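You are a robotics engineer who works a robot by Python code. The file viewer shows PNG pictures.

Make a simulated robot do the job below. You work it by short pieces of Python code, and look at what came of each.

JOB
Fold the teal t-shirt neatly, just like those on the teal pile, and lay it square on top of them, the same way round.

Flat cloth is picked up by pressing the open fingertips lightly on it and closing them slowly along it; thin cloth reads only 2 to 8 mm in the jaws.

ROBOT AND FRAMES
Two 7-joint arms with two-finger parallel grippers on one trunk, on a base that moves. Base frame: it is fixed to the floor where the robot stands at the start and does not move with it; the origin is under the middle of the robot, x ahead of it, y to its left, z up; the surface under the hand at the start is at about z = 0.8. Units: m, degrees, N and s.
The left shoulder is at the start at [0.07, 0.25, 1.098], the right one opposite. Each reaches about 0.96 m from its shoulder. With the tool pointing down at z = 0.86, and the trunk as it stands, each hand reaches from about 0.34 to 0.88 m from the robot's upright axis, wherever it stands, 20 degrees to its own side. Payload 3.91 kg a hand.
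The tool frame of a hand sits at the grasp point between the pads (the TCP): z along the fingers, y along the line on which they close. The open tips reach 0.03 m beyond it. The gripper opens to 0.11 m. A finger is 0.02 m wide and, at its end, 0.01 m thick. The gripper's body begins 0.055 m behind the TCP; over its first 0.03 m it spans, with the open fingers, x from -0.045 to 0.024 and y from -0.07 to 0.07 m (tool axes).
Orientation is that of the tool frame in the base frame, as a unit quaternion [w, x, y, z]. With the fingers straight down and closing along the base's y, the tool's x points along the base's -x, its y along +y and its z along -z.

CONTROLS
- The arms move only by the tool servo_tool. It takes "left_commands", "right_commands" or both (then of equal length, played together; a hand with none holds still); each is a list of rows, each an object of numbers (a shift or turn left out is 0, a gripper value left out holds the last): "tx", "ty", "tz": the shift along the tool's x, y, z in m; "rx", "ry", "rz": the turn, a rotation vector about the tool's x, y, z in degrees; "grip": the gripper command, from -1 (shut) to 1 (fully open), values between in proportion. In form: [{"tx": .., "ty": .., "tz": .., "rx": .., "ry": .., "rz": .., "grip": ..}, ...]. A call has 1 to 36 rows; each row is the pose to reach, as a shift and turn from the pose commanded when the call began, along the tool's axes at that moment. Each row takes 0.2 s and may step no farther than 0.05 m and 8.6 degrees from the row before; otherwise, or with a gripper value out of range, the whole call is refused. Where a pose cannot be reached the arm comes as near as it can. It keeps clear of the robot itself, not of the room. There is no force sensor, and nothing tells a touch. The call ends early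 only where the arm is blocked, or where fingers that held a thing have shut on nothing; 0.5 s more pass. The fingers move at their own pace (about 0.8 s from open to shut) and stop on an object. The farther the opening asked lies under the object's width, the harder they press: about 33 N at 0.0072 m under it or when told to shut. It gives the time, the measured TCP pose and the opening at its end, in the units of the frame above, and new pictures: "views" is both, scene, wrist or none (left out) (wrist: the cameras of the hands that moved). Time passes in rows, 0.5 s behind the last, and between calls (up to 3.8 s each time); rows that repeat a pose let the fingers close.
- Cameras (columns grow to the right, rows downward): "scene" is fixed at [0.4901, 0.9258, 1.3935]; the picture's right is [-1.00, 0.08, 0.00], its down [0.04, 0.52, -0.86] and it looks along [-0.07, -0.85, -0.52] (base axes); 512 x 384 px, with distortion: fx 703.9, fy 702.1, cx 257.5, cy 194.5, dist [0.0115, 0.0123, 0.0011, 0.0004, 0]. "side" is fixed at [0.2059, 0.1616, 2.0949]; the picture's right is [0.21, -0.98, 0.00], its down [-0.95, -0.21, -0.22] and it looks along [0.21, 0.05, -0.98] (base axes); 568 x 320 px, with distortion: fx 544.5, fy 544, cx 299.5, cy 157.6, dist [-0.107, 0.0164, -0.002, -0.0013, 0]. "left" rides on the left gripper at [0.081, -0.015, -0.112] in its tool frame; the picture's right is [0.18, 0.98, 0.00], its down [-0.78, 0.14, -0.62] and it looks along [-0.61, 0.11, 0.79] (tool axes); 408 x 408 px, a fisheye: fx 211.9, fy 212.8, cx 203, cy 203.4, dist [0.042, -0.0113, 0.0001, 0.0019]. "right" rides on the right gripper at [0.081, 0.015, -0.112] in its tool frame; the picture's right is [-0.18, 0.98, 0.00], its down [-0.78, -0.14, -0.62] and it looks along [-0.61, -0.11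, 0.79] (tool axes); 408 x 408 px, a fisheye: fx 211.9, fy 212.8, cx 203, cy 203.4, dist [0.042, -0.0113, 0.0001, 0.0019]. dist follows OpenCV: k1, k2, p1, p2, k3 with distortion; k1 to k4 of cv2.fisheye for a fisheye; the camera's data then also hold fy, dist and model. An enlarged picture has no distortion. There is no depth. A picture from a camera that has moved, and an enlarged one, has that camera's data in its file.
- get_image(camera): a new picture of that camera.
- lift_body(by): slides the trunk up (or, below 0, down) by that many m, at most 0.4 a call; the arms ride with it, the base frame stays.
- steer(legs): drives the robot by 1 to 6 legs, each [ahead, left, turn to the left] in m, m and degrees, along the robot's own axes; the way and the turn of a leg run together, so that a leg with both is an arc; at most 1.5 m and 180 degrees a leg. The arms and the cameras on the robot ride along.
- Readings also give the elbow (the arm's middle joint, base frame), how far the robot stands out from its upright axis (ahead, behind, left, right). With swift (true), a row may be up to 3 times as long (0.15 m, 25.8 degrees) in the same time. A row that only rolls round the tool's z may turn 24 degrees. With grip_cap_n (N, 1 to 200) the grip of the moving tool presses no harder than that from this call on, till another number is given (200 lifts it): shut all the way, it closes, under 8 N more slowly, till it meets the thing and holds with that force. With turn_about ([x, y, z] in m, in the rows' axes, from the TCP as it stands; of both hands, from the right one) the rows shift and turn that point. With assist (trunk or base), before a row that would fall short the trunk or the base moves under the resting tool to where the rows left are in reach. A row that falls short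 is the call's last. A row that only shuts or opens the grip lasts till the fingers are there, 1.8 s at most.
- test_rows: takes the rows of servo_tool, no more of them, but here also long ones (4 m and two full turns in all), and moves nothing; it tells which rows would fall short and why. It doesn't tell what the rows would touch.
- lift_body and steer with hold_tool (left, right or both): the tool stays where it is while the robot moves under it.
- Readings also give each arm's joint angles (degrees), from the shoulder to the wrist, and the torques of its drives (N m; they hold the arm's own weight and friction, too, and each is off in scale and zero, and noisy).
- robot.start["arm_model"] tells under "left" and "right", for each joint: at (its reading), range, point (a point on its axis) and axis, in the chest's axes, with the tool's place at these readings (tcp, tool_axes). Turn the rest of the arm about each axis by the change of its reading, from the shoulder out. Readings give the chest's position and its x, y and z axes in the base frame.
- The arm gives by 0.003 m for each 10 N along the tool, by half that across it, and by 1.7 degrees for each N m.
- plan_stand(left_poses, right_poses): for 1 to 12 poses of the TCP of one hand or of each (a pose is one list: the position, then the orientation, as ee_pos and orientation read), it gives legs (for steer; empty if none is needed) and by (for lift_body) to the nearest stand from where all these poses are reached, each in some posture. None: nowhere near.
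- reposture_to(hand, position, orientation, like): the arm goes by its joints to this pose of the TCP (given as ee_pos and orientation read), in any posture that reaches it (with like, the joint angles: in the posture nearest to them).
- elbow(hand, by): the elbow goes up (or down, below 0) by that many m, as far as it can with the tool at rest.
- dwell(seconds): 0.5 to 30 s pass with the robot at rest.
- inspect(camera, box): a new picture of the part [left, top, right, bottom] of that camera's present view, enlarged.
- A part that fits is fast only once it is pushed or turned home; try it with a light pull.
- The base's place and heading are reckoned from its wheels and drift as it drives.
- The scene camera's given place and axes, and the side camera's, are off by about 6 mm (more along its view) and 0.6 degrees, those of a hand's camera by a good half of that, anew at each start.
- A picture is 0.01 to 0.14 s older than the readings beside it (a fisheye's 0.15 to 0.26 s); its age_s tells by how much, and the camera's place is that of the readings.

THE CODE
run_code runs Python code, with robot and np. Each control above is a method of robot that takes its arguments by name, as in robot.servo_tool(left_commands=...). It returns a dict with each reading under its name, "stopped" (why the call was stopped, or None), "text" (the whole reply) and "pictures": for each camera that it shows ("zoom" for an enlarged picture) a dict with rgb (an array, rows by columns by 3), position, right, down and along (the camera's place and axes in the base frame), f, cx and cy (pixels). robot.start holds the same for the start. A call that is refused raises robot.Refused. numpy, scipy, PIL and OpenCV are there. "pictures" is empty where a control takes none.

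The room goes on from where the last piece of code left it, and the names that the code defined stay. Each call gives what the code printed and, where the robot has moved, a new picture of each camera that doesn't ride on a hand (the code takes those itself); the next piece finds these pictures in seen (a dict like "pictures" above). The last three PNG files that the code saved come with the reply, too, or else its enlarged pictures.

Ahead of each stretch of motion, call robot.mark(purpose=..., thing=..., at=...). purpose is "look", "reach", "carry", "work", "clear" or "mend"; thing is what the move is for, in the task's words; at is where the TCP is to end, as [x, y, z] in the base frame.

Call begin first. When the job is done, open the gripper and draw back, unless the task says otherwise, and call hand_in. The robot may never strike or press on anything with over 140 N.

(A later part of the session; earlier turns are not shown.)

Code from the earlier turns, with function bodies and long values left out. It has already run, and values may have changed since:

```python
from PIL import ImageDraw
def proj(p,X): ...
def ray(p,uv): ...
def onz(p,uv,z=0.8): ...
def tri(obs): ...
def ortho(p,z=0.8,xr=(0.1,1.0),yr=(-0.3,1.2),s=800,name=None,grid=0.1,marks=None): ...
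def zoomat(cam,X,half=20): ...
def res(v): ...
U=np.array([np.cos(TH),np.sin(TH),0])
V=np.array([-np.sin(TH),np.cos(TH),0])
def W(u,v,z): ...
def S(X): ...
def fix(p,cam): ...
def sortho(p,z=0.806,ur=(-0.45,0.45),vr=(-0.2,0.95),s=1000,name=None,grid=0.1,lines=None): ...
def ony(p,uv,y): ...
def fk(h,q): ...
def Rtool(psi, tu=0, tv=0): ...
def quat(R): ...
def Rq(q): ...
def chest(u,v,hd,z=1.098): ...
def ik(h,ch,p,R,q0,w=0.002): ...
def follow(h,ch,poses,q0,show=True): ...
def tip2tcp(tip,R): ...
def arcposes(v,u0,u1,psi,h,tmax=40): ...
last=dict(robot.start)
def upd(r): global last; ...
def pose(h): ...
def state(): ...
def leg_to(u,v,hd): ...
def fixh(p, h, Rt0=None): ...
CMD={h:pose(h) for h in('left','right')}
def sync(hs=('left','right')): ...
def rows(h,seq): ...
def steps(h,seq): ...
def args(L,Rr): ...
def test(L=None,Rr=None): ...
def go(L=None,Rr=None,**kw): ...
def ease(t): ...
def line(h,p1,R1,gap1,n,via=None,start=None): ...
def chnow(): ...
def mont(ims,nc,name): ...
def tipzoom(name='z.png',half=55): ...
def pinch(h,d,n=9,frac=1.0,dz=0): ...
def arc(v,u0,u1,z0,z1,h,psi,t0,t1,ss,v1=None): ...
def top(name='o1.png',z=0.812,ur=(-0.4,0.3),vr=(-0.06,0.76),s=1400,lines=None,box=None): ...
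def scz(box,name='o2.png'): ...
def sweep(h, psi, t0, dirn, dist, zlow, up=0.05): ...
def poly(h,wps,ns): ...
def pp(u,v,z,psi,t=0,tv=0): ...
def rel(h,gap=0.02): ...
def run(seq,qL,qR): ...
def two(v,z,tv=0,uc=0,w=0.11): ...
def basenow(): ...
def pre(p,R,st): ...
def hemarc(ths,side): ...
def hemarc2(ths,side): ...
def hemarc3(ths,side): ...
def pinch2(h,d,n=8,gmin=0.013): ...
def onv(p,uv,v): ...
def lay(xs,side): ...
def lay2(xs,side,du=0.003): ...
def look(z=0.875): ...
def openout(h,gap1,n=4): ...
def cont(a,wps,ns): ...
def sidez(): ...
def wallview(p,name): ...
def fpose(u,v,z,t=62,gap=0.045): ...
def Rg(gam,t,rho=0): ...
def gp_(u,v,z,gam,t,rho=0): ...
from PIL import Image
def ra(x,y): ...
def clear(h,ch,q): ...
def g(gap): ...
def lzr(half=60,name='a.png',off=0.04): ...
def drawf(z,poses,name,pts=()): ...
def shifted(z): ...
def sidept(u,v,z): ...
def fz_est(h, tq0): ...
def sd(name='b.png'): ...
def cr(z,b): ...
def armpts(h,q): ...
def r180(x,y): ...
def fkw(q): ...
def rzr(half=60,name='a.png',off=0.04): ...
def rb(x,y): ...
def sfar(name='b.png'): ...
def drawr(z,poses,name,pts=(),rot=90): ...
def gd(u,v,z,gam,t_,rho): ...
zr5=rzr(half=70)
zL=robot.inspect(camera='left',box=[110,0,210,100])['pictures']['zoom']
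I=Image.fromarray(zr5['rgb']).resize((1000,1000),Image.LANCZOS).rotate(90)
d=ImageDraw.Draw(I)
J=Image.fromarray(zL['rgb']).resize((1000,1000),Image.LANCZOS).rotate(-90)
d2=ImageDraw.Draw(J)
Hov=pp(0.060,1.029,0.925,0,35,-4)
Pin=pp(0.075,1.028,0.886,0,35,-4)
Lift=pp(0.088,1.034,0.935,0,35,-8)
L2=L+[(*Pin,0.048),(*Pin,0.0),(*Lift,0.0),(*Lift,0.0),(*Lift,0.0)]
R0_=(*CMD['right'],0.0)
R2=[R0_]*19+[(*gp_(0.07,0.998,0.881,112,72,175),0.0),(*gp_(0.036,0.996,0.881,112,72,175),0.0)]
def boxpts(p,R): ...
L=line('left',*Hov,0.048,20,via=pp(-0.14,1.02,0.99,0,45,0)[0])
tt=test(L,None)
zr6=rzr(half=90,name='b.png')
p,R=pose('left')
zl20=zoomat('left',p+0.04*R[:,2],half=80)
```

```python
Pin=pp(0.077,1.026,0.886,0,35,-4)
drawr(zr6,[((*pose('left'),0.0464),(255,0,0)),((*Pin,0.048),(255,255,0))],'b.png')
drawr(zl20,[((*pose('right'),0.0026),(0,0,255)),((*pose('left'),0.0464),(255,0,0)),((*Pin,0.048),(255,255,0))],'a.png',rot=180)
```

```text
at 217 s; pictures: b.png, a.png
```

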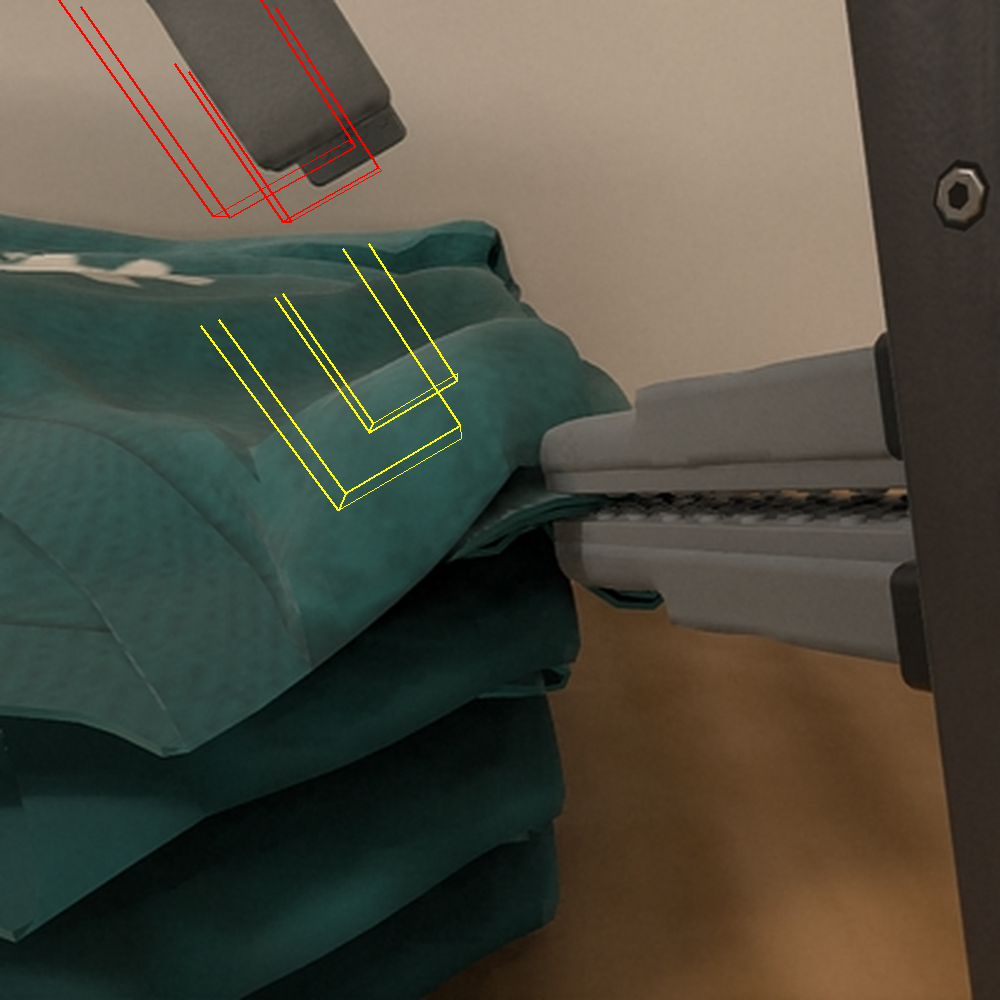

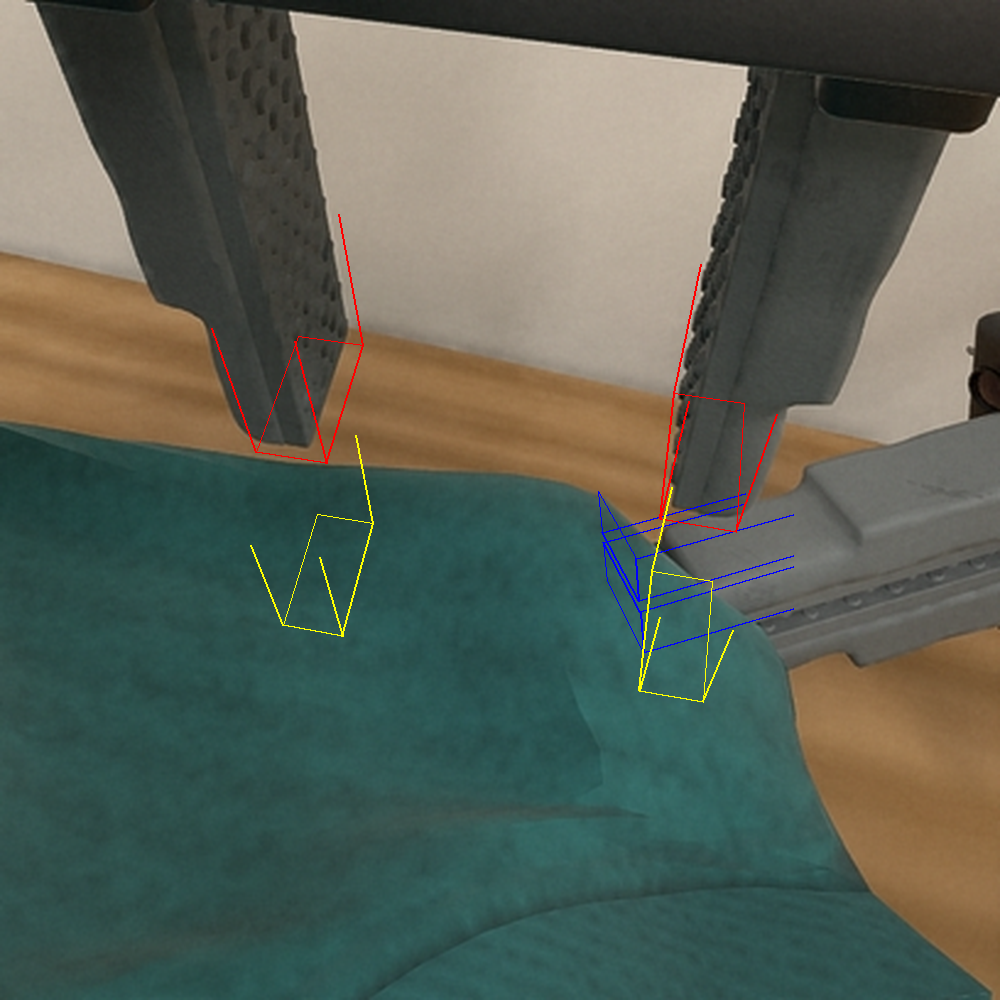

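```python
Pin=pp(0.077,1.019,0.8795,0,35,-2)
L=line('left',*Pin,0.048,5,via=pp(0.069,1.019,0.905,0,35,-2)[0])
L+=[(*Pin,gp) for gp in(0.038,0.028,0.018,0.008,0.0,0.0)]
tt=test(L,None)
if 'short' not in tt['text']:
    robot.mark(purpose='mend',thing='teal t-shirt, far shoulder',at=[float(x) for x in Pin[0]])
    r=go(L,None); print(r['stopped']); state()
def both():
    a=rzr(half=90,name='b.png')
    p,R=pose('left'); b=zoomat('left',p+0.04*R[:,2],half=80); Image.fromarray(b['rgb']).resize((1000,1000),Image.LANCZOS).rotate(180).save('a.png'); return a,b
zr7,zl21=both()
```

```text
steps (np.float64(0.012), np.float64(0.5)) None
every row is in reach
None
left tcp [0.0604 1.0211 0.9036] tip [0.0777 1.02   0.8791] gap 0.0041 q [64.6, -11.5, -69.5, 58.6, 52.3, -61.5, 8.8] tq [27.18, -2.39, 8.28, 7.58, -0.03, 0.58, 0.35]
right tcp [0.1145 0.9792 0.8901] tip [0.1038 1.0057 0.8807] gap 0.0026 q [95.4, 57.9, -136.4, 86.3, -142.1, -35.9, -52.7] tq [18.15, -0.96, 8.52, -1.09, 0.28, -1.47, -0.1]
base [-0.539  0.627  0.   ] 55.2 chest z 1.1885 t 220.3
at 220 s; pictures: scene, side, b.png, a.png
```

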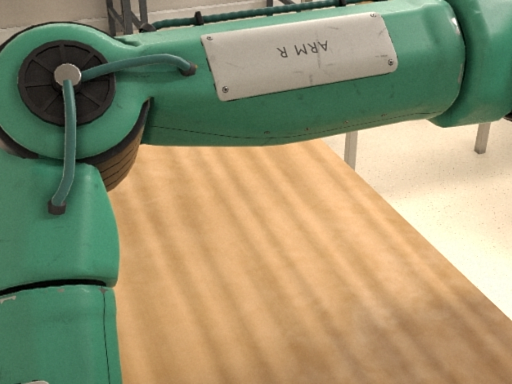

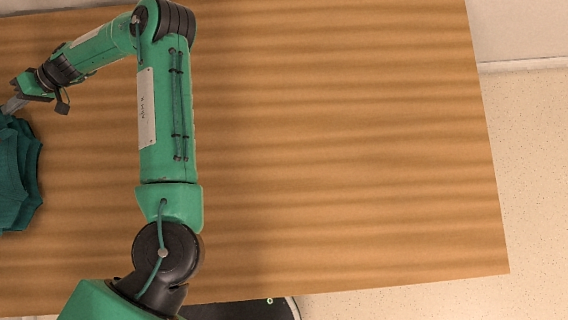

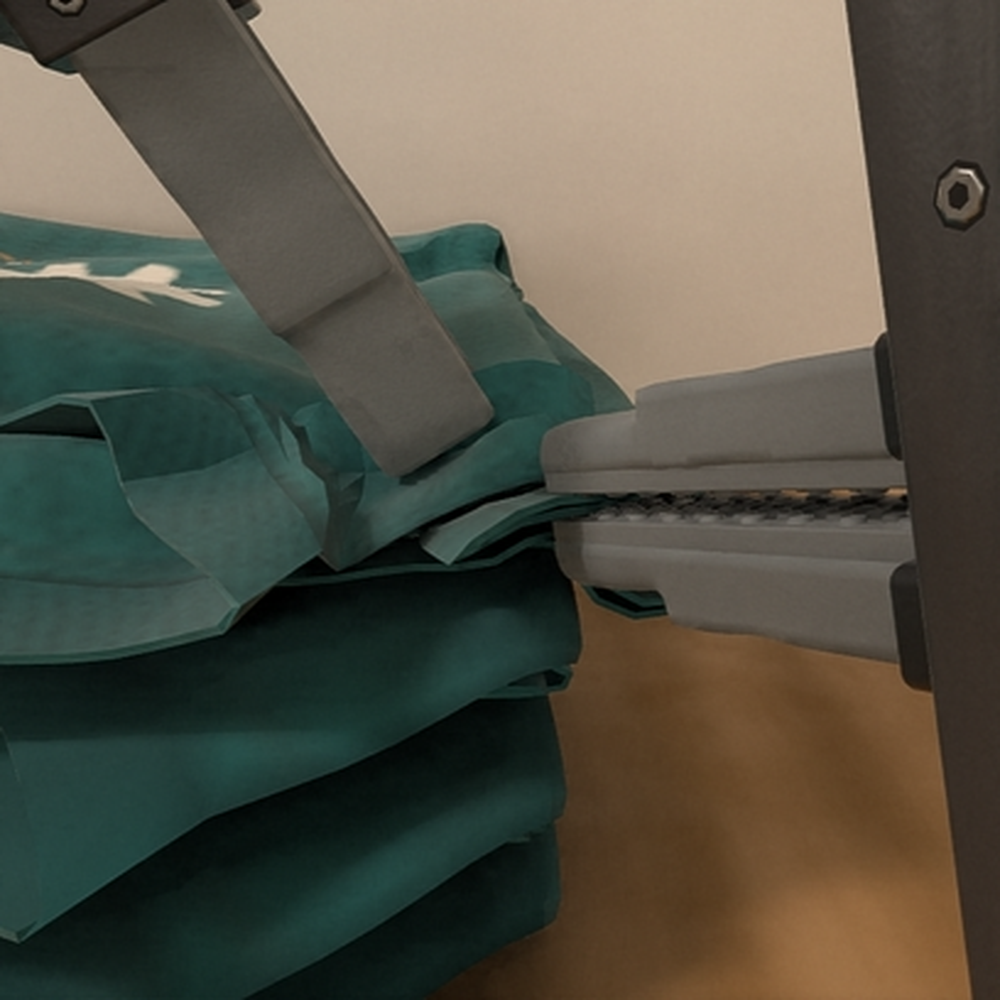

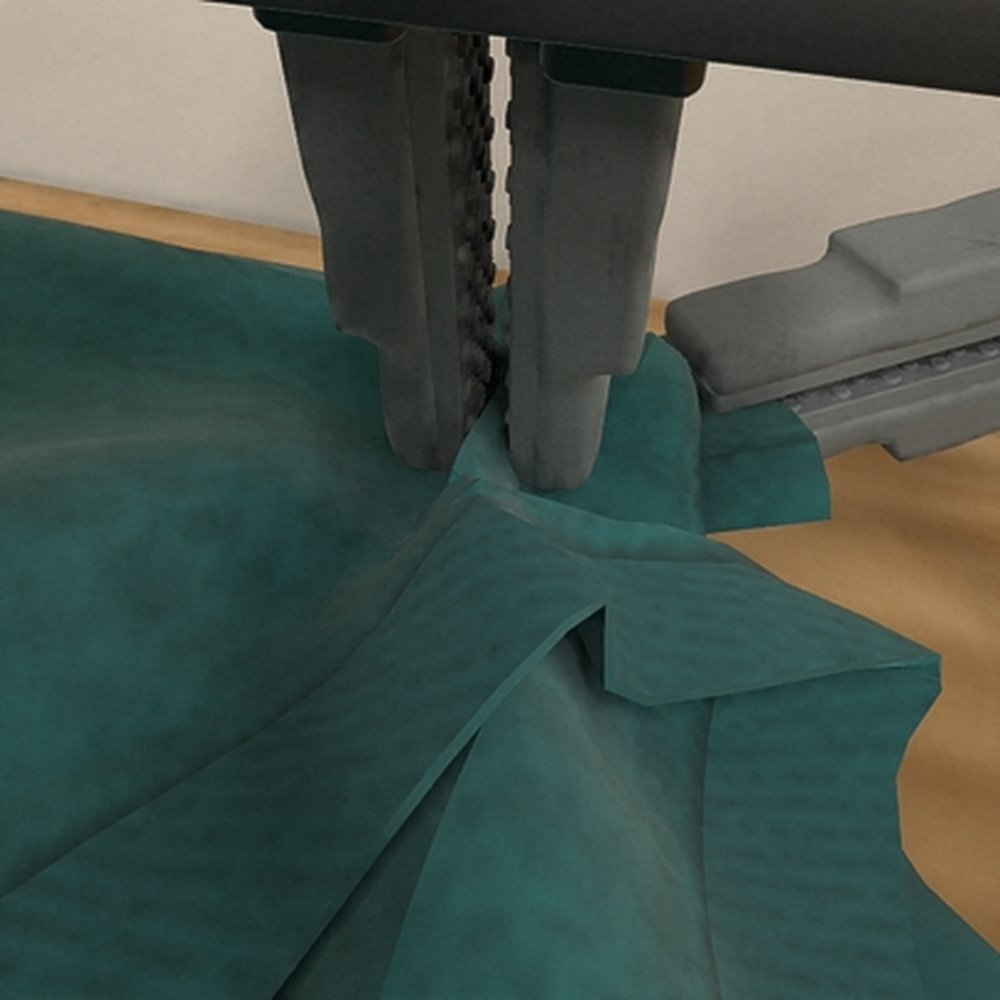

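```python
Lift=pp(0.076,1.023,0.925,0,35,-4)
L=line('left',*Lift,0.0,5)
robot.mark(purpose='mend',thing='teal t-shirt, far shoulder held up',at=[float(x) for x in Lift[0]])
r=go(L,None); print(r['stopped']); state()
zr8,zl22=both()
```

```text
None
left tcp [0.0599 1.0261 0.9482] tip [0.0769 1.0241 0.9236] gap 0.0041 q [68.2, -11.0, -67.6, 59.7, 56.7, -65.0, 8.1] tq [27.92, -1.47, 9.73, 8.56, -0.1, 0.75, 0.15]
right tcp [0.1145 0.9792 0.89  ] tip [0.1038 1.0057 0.8806] gap 0.0026 q [95.3, 57.9, -136.3, 86.2, -142.0, -35.9, -52.8] tq [18.69, -1.84, 8.21, -0.22, 0.16, -1.39, -0.1]
base [-0.539  0.627  0.   ] 55.2 chest z 1.1892 t 221.7
at 222 s; pictures: scene, side, b.png, a.png
```

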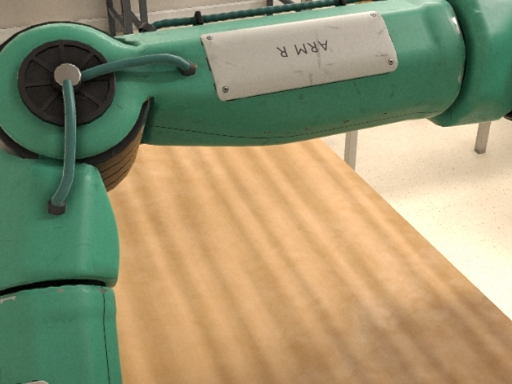

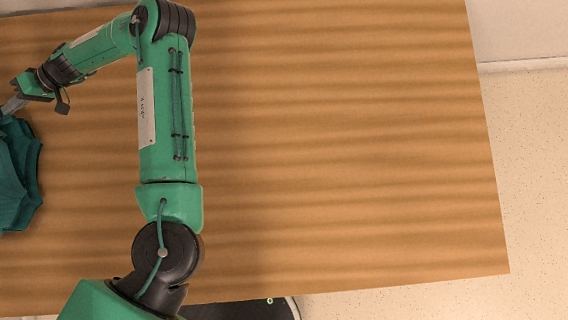

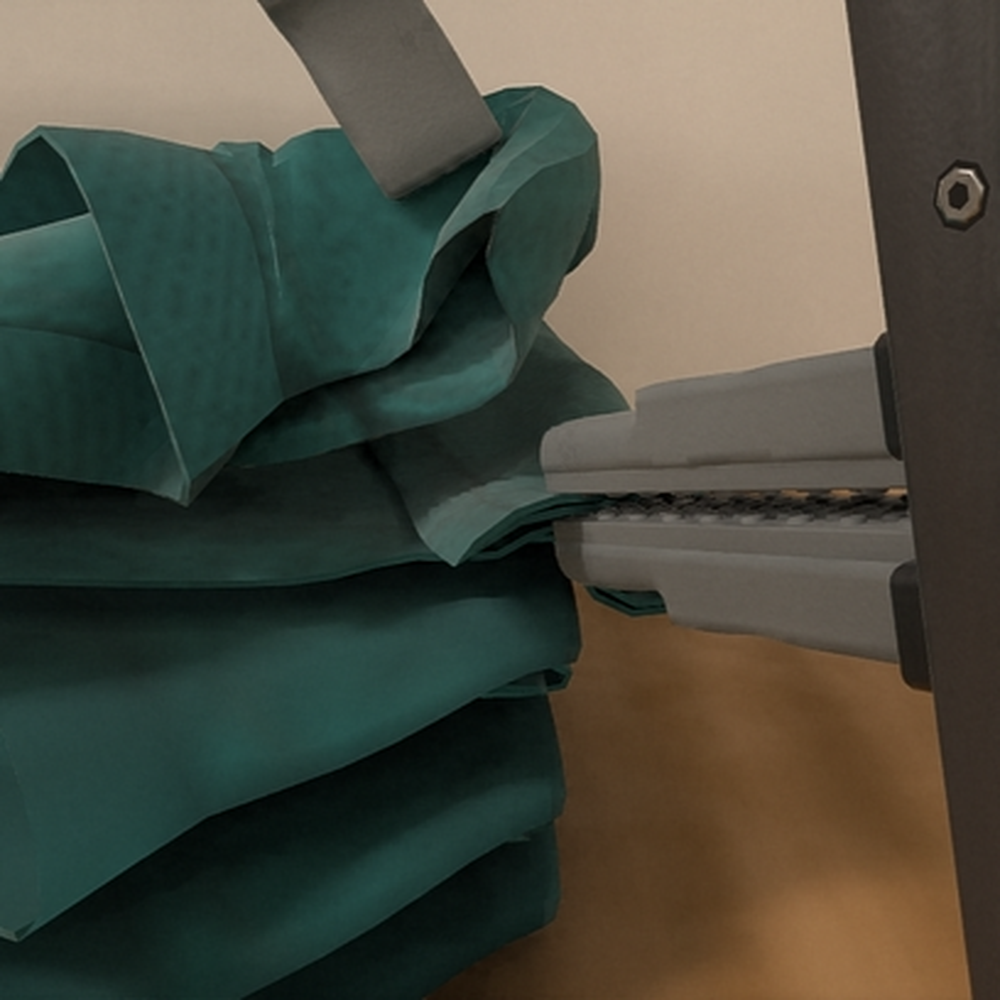

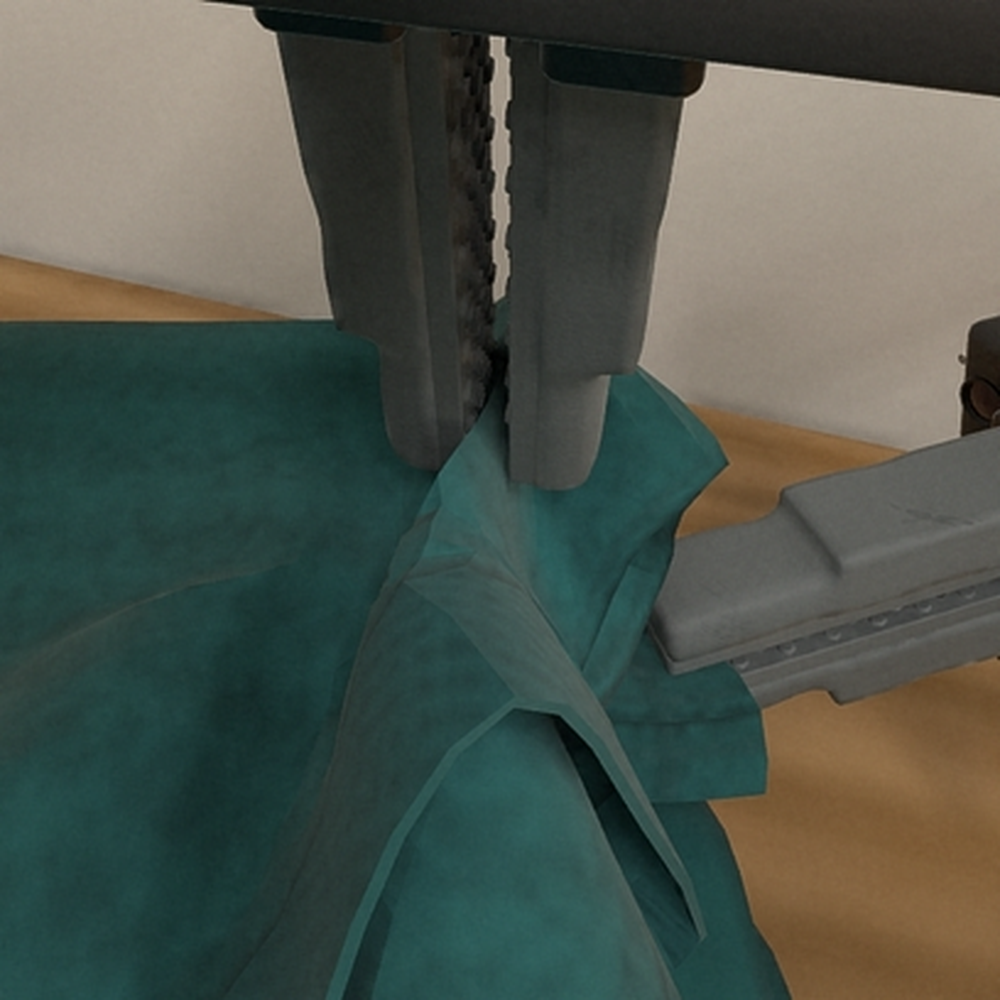

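```python
Lift2=pp(0.076,1.026,0.938,0,35,-4)
B1=gp_(0.038,0.995,0.879,112,72,178)
Rr=line('right',*B1,0.0,9,via=gp_(0.072,0.995,0.881,112,72,176)[0])
L=line('left',*Lift2,0.0,3); L+=[L[-1]]*6
tt=test(L,Rr)
if 'short' not in tt['text']:
    robot.mark(purpose='mend',thing='teal t-shirt, far side flap tucked in',at=[float(x) for x in B1[0]])
    r=go(L,Rr); print(r['stopped']); state()
zr9,zl23=both(); zf9=sfar('c.png')
```

```text
steps (np.float64(0.005), np.float64(0.0)) (np.float64(0.009), np.float64(0.4))
every row is in reach
None
left tcp [0.0598 1.0296 0.9615] tip [0.0769 1.0276 0.9369] gap 0.0041 q [69.1, -11.0, -66.9, 59.8, 57.2, -66.0, 7.9] tq [28.6, -2.17, 9.03, 8.1, -0.03, 0.74, 0.17]
right tcp [0.0494 0.9704 0.8877] tip [0.0387 0.9969 0.8784] gap 0.0026 q [92.7, 61.3, -132.0, 97.7, -137.8, -27.1, -58.8] tq [16.2, 0.0, 8.19, 0.47, -0.02, -1.61, -0.01]
base [-0.539  0.627  0.   ] 55.2 chest z 1.1892 t 224.1
at 224 s; pictures: scene, side, b.png, a.png, c.png
```

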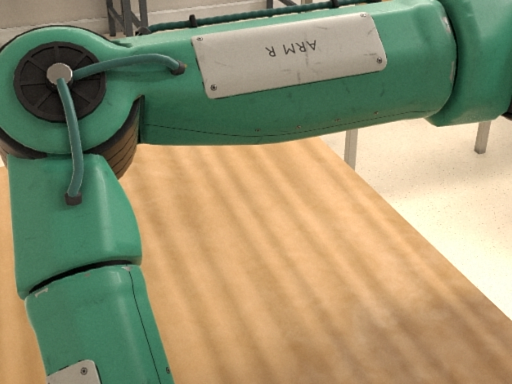

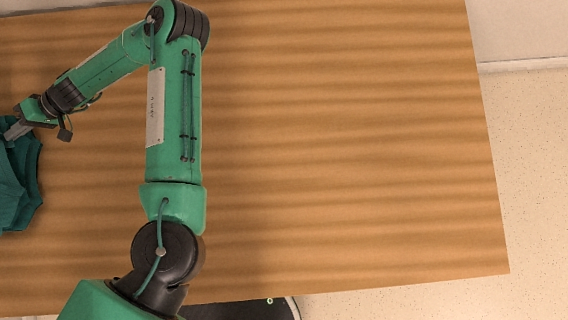

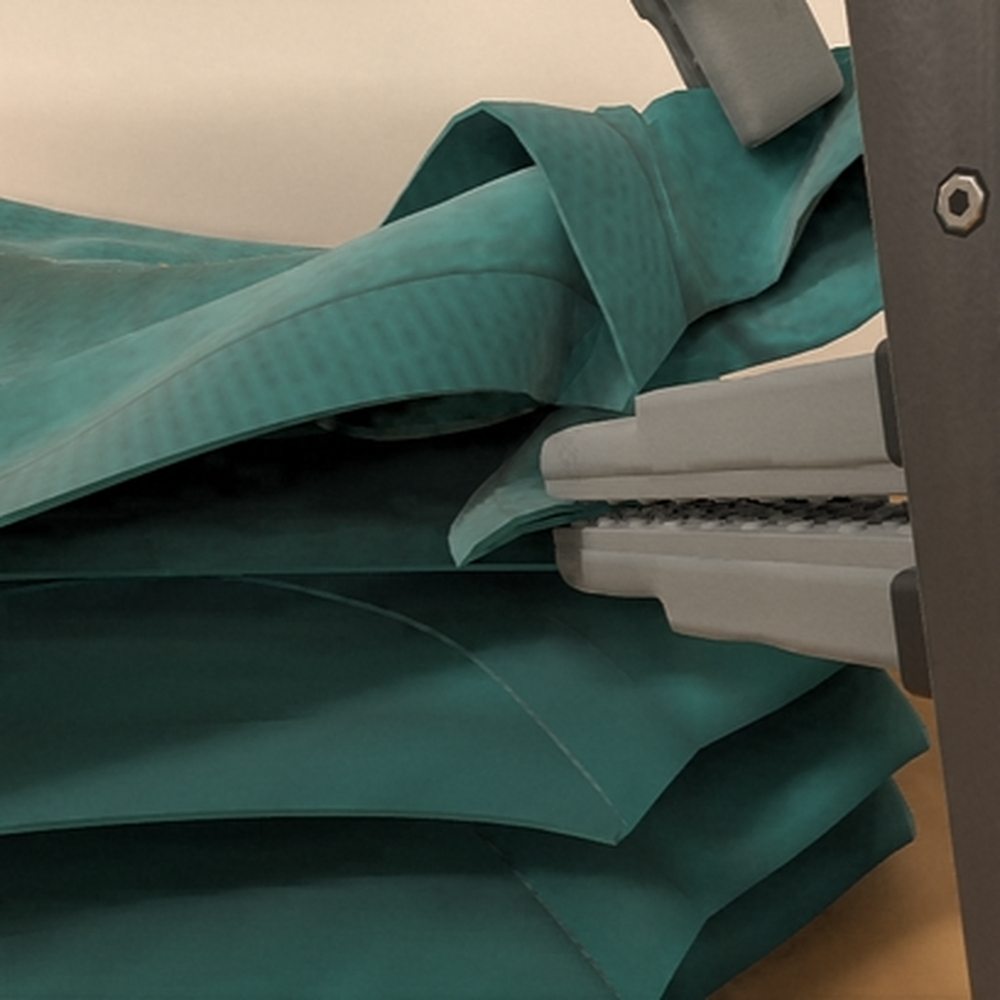

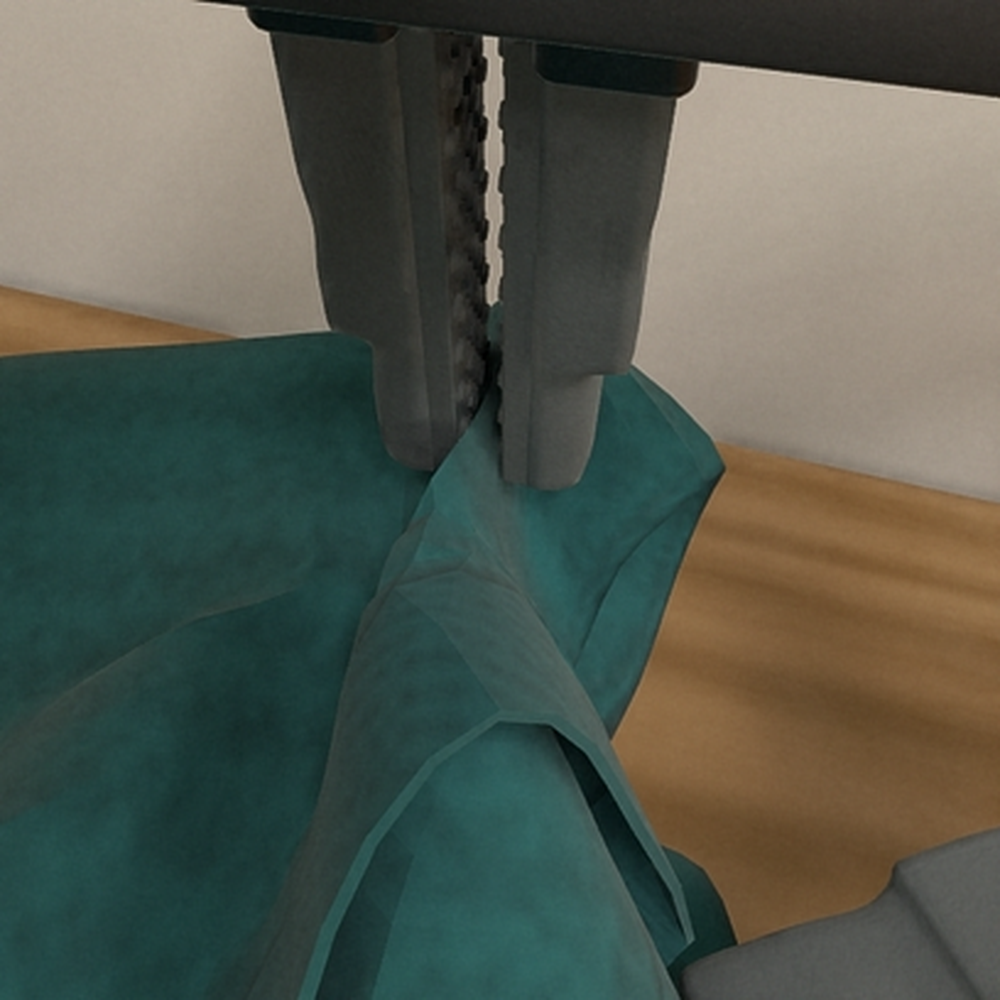

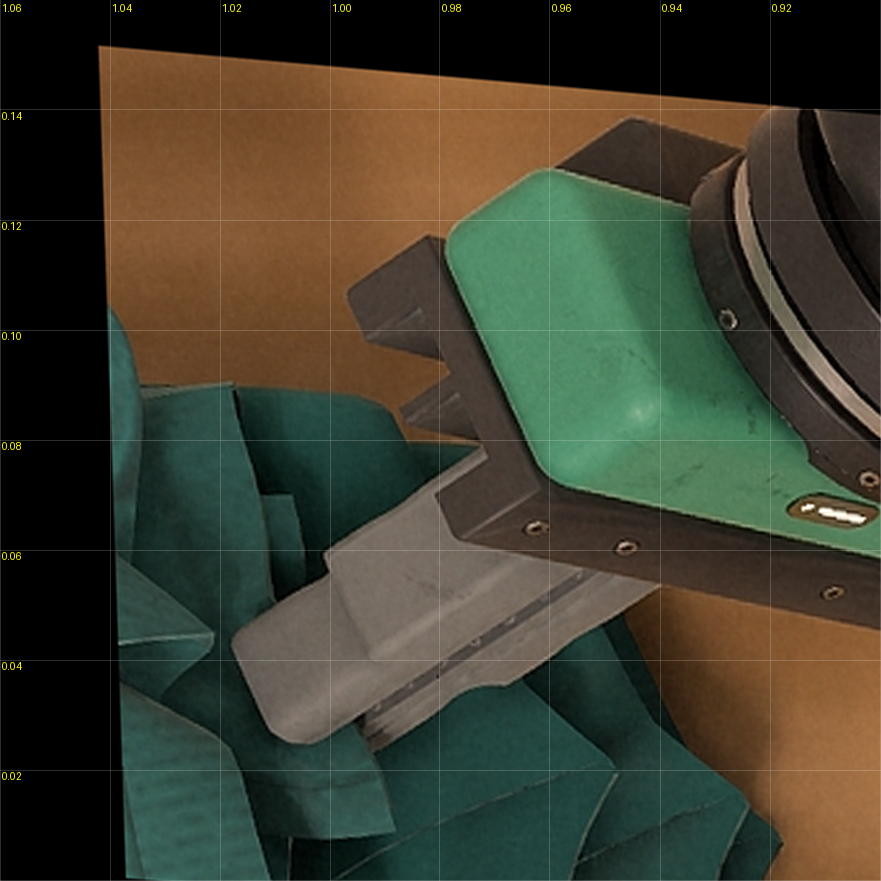

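```python
C1=gp_(0.038,0.995,0.881,112,72,178); C2=gp_(0.040,0.970,0.882,112,72,178); C3=gp_(0.115,0.90,0.915,112,68,178)
Rr=poly('right',[(*C1,0.012),(*C2,0.012)],[2,3]); Rr+=line('right',*C3,0.06,6,start=Rr[-1],via=gp_(0.055,0.92,0.895,112,72,178)[0])
tt=test(None,Rr)
if 'short' not in tt['text']:
    robot.mark(purpose='mend',thing='teal t-shirt, far side flap let go',at=[float(x) for x in C3[0]])
    r=go(None,Rr); print(r['stopped']); state()
zr10=zoomat('right',W(0.06,1.02,0.885),half=75); Image.fromarray(zr10['rgb']).resize((1000,1000),Image.LANCZOS).rotate(90).save('a.png')
sd()
```

```text
steps None (np.float64(0.023), np.float64(0.8))
every row is in reach
None
left tcp [0.0598 1.0298 0.9615] tip [0.0768 1.0278 0.9369] gap 0.0041 q [69.1, -11.0, -66.8, 59.8, 57.3, -66.0, 7.9] tq [28.88, -0.12, 9.78, 7.81, 0.06, 0.58, 0.1]
right tcp [0.1255 0.876  0.9257] tip [0.115  0.9018 0.9144] gap 0.0597 q [112.1, 72.6, -148.0, 96.6, -162.2, -35.4, -36.0] tq [12.78, -6.83, 8.5, -1.25, 0.4, -1.36, -0.1]
base [-0.539  0.627  0.   ] 55.2 chest z 1.1892 t 226.8
at 227 s; pictures: scene, side, a.png, b.png
```

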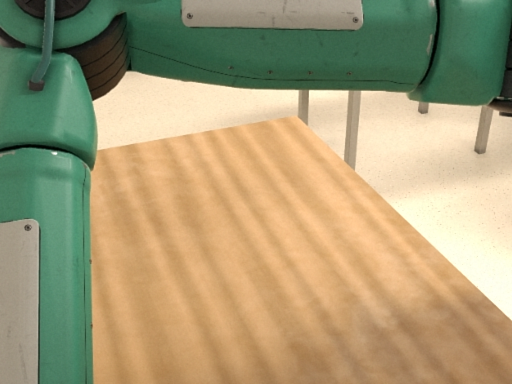

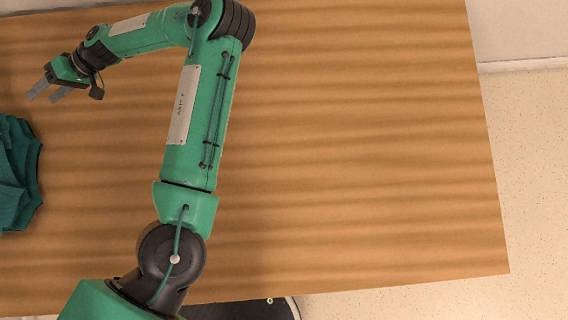

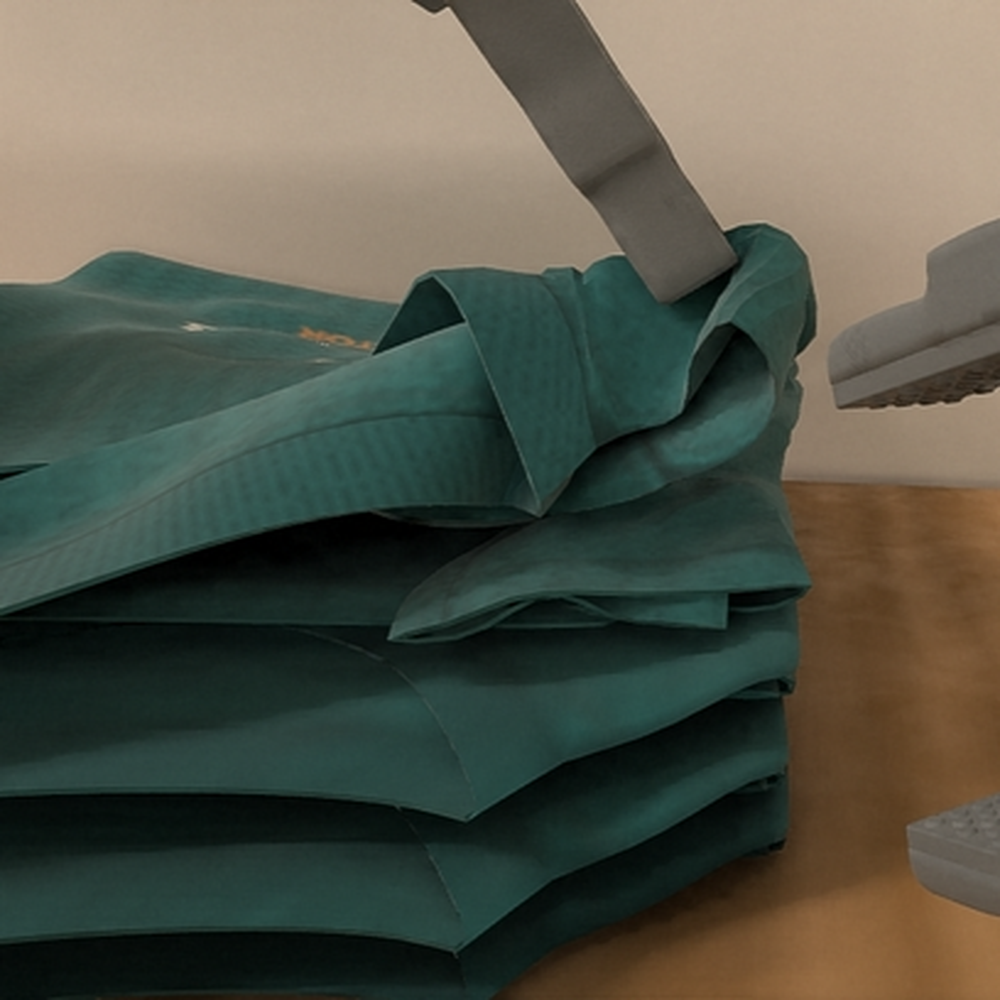

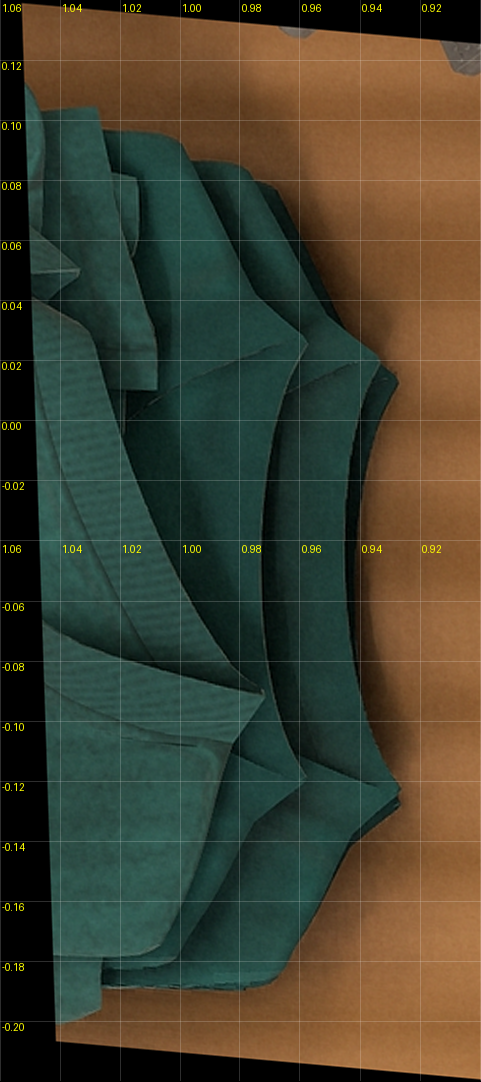

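```python
D1=pp(0.071,1.014,0.915,0,33,-24); D2=pp(0.069,1.015,0.876,0,33,-20)
L=poly('left',[(*D1,0.0),(*D2,0.0)],[4,5])
p,R=D2; print(min(S(p+R@np.array([x_,y_,z_]))[2] for x_ in(-0.045,0.024) for y_ in(-0.07,0.07) for z_ in(-0.055,-0.085)).round(3),S(p+R@np.array([0.081,-0.015,-0.112])).round(3))
tt=test(L,None)
if 'short' not in tt['text']:
    robot.mark(purpose='mend',thing='teal t-shirt, far shoulder laid back',at=[float(x) for x in D2[0]])
    r=go(L,None); print(r['stopped']); state()
zr11=zoomat('right',W(0.06,1.02,0.875),half=60); Image.fromarray(zr11['rgb']).resize((1000,1000),Image.LANCZOS).rotate(90).save('a.png')
p,R=pose('left'); zl24=zoomat('left',p+0.04*R[:,2],half=100); Image.fromarray(zl24['rgb']).resize((1000,1000),Image.LANCZOS).rotate(180).save('c.png')
sd()
```

```text
0.907 [-0.076  1.039  0.949]
steps (np.float64(0.008), np.float64(4.9)) None
every row is in reach
None
left tcp [0.0541 1.0256 0.9006] tip [0.0702 1.0158 0.8773] gap 0.0041 q [62.6, -12.4, -60.2, 50.3, 69.5, -64.6, -6.8] tq [25.0, -1.19, 5.16, 6.64, 0.07, -0.1, 0.3]
right tcp [0.1252 0.8753 0.9251] tip [0.1147 0.901  0.9138] gap 0.0597 q [111.9, 72.6, -147.9, 96.6, -162.0, -35.4, -36.2] tq [13.08, -8.03, 9.18, -0.44, 0.34, -1.27, -0.13]
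base [-0.539  0.627  0.   ] 55.2 chest z 1.1894 t 229.0
at 229 s; pictures: scene, side, a.png, c.png, b.png
```

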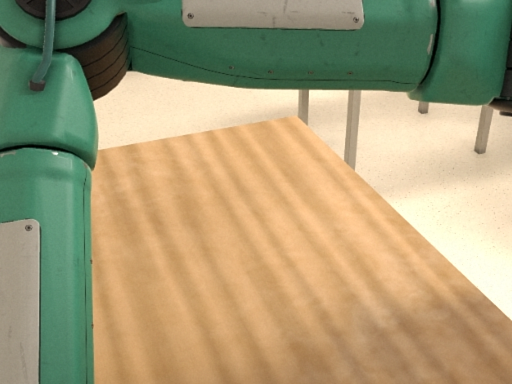

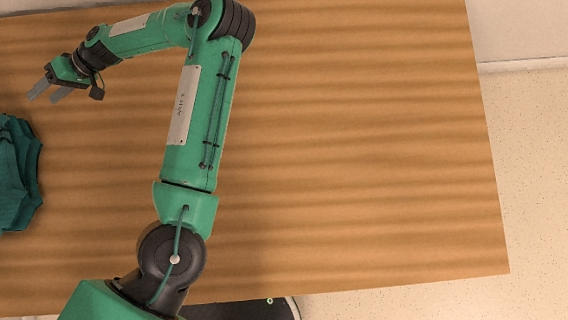

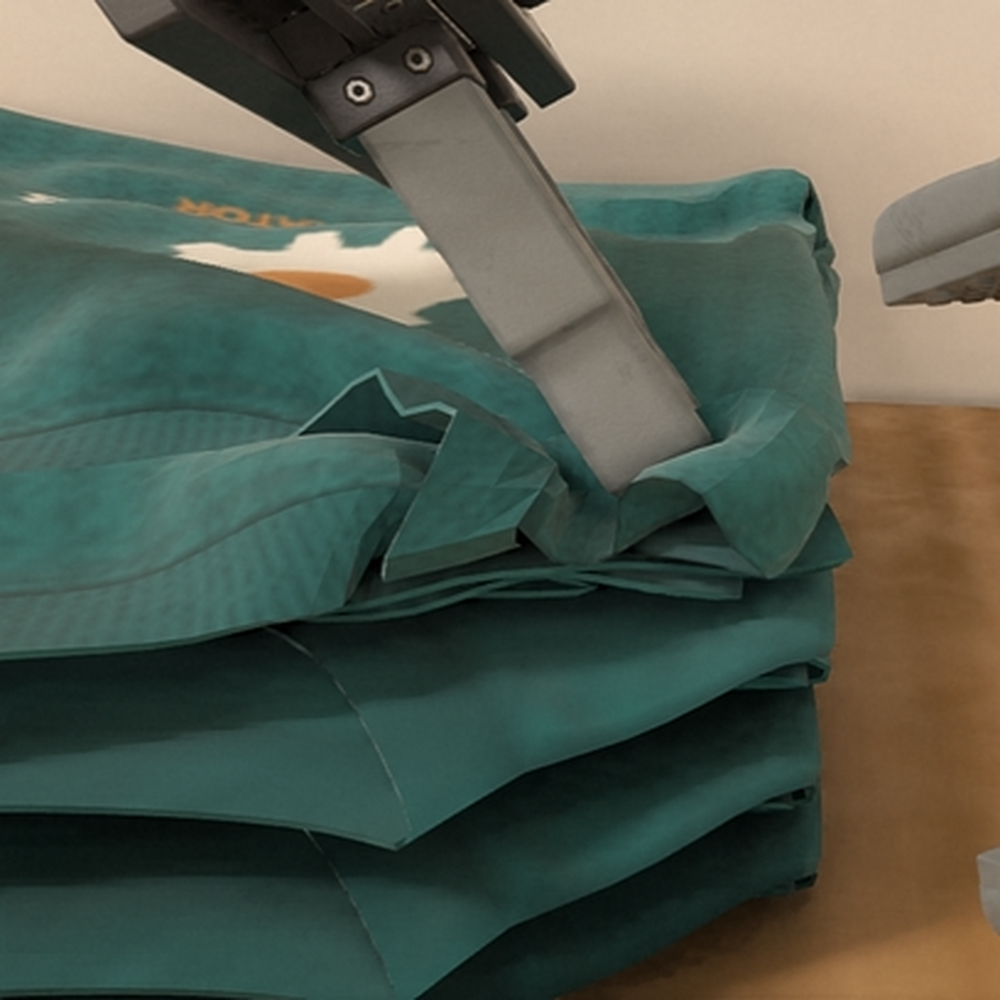

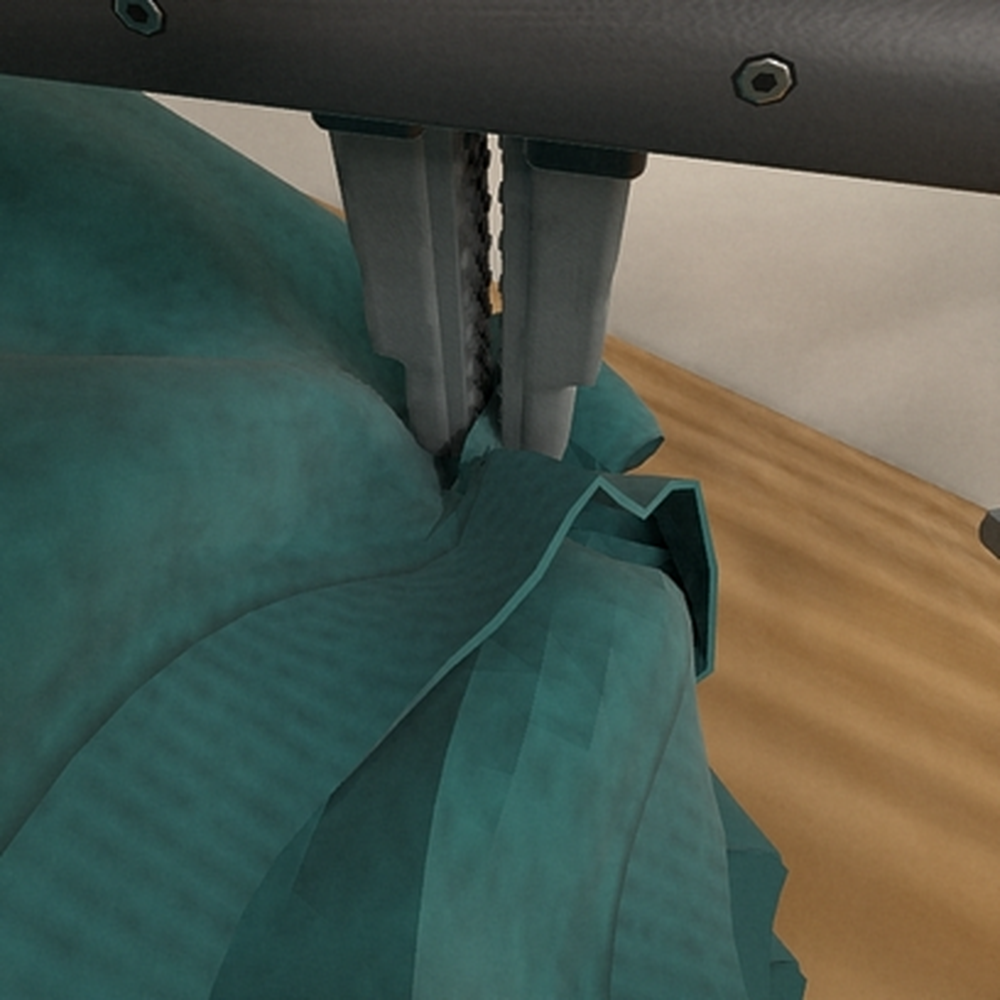

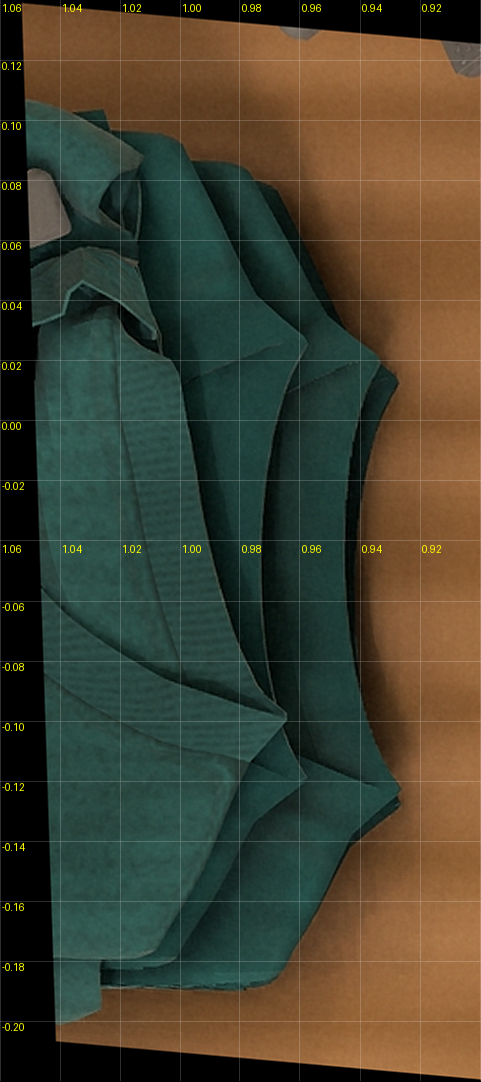

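```python
D3=pp(0.072,1.016,0.912,0,33,-28)
L=line('left',*D3,0.0,4); L+=[L[-1]]*2
E1=gp_(0.072,0.945,0.900,108,76,178)
Rr=line('right',*E1,0.024,6)
print(np.linalg.norm(boxpts(*D3)[:,None]-boxpts(*gp_(0.05,0.995,0.895,108,76,178))[None],axis=2).min().round(3))
tt=test(L,Rr)
if 'short' not in tt['text']:
    robot.mark(purpose='mend',thing='teal t-shirt, far collar tip',at=[float(x) for x in E1[0]])
    r=go(L,Rr); print(r['stopped']); state()
zr12=rzr(half=70,off=0.06)
p,R=pose('left'); zl25=zoomat('left',p+0.03*R[:,2]-0.03*V,half=90); Image.fromarray(zl25['rgb']).resize((1000,1000),Image.LANCZOS).rotate(180).save('c.png')
zf12=sfar()
```

```text
0.076
steps (np.float64(0.01), np.float64(2.3)) (np.float64(0.013), np.float64(1.8))
every row is in reach
None
left tcp [0.0571 1.0308 0.9334] tip [0.0728 1.0175 0.9115] gap 0.0041 q [64.9, -14.0, -54.8, 45.5, 76.2, -69.3, -11.3] tq [29.01, -1.57, 7.32, 9.92, 0.44, 0.29, 0.22]
right tcp [0.0813 0.9189 0.9063] tip [0.0723 0.9465 0.8989] gap 0.0238 q [92.7, 70.7, -130.6, 100.3, -141.0, -29.8, -57.4] tq [12.95, -0.66, 8.9, 0.65, 0.08, -1.51, 0.02]
base [-0.539  0.627  0.   ] 55.2 chest z 1.1893 t 231.3
at 231 s; pictures: scene, side, a.png, c.png, b.png
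```

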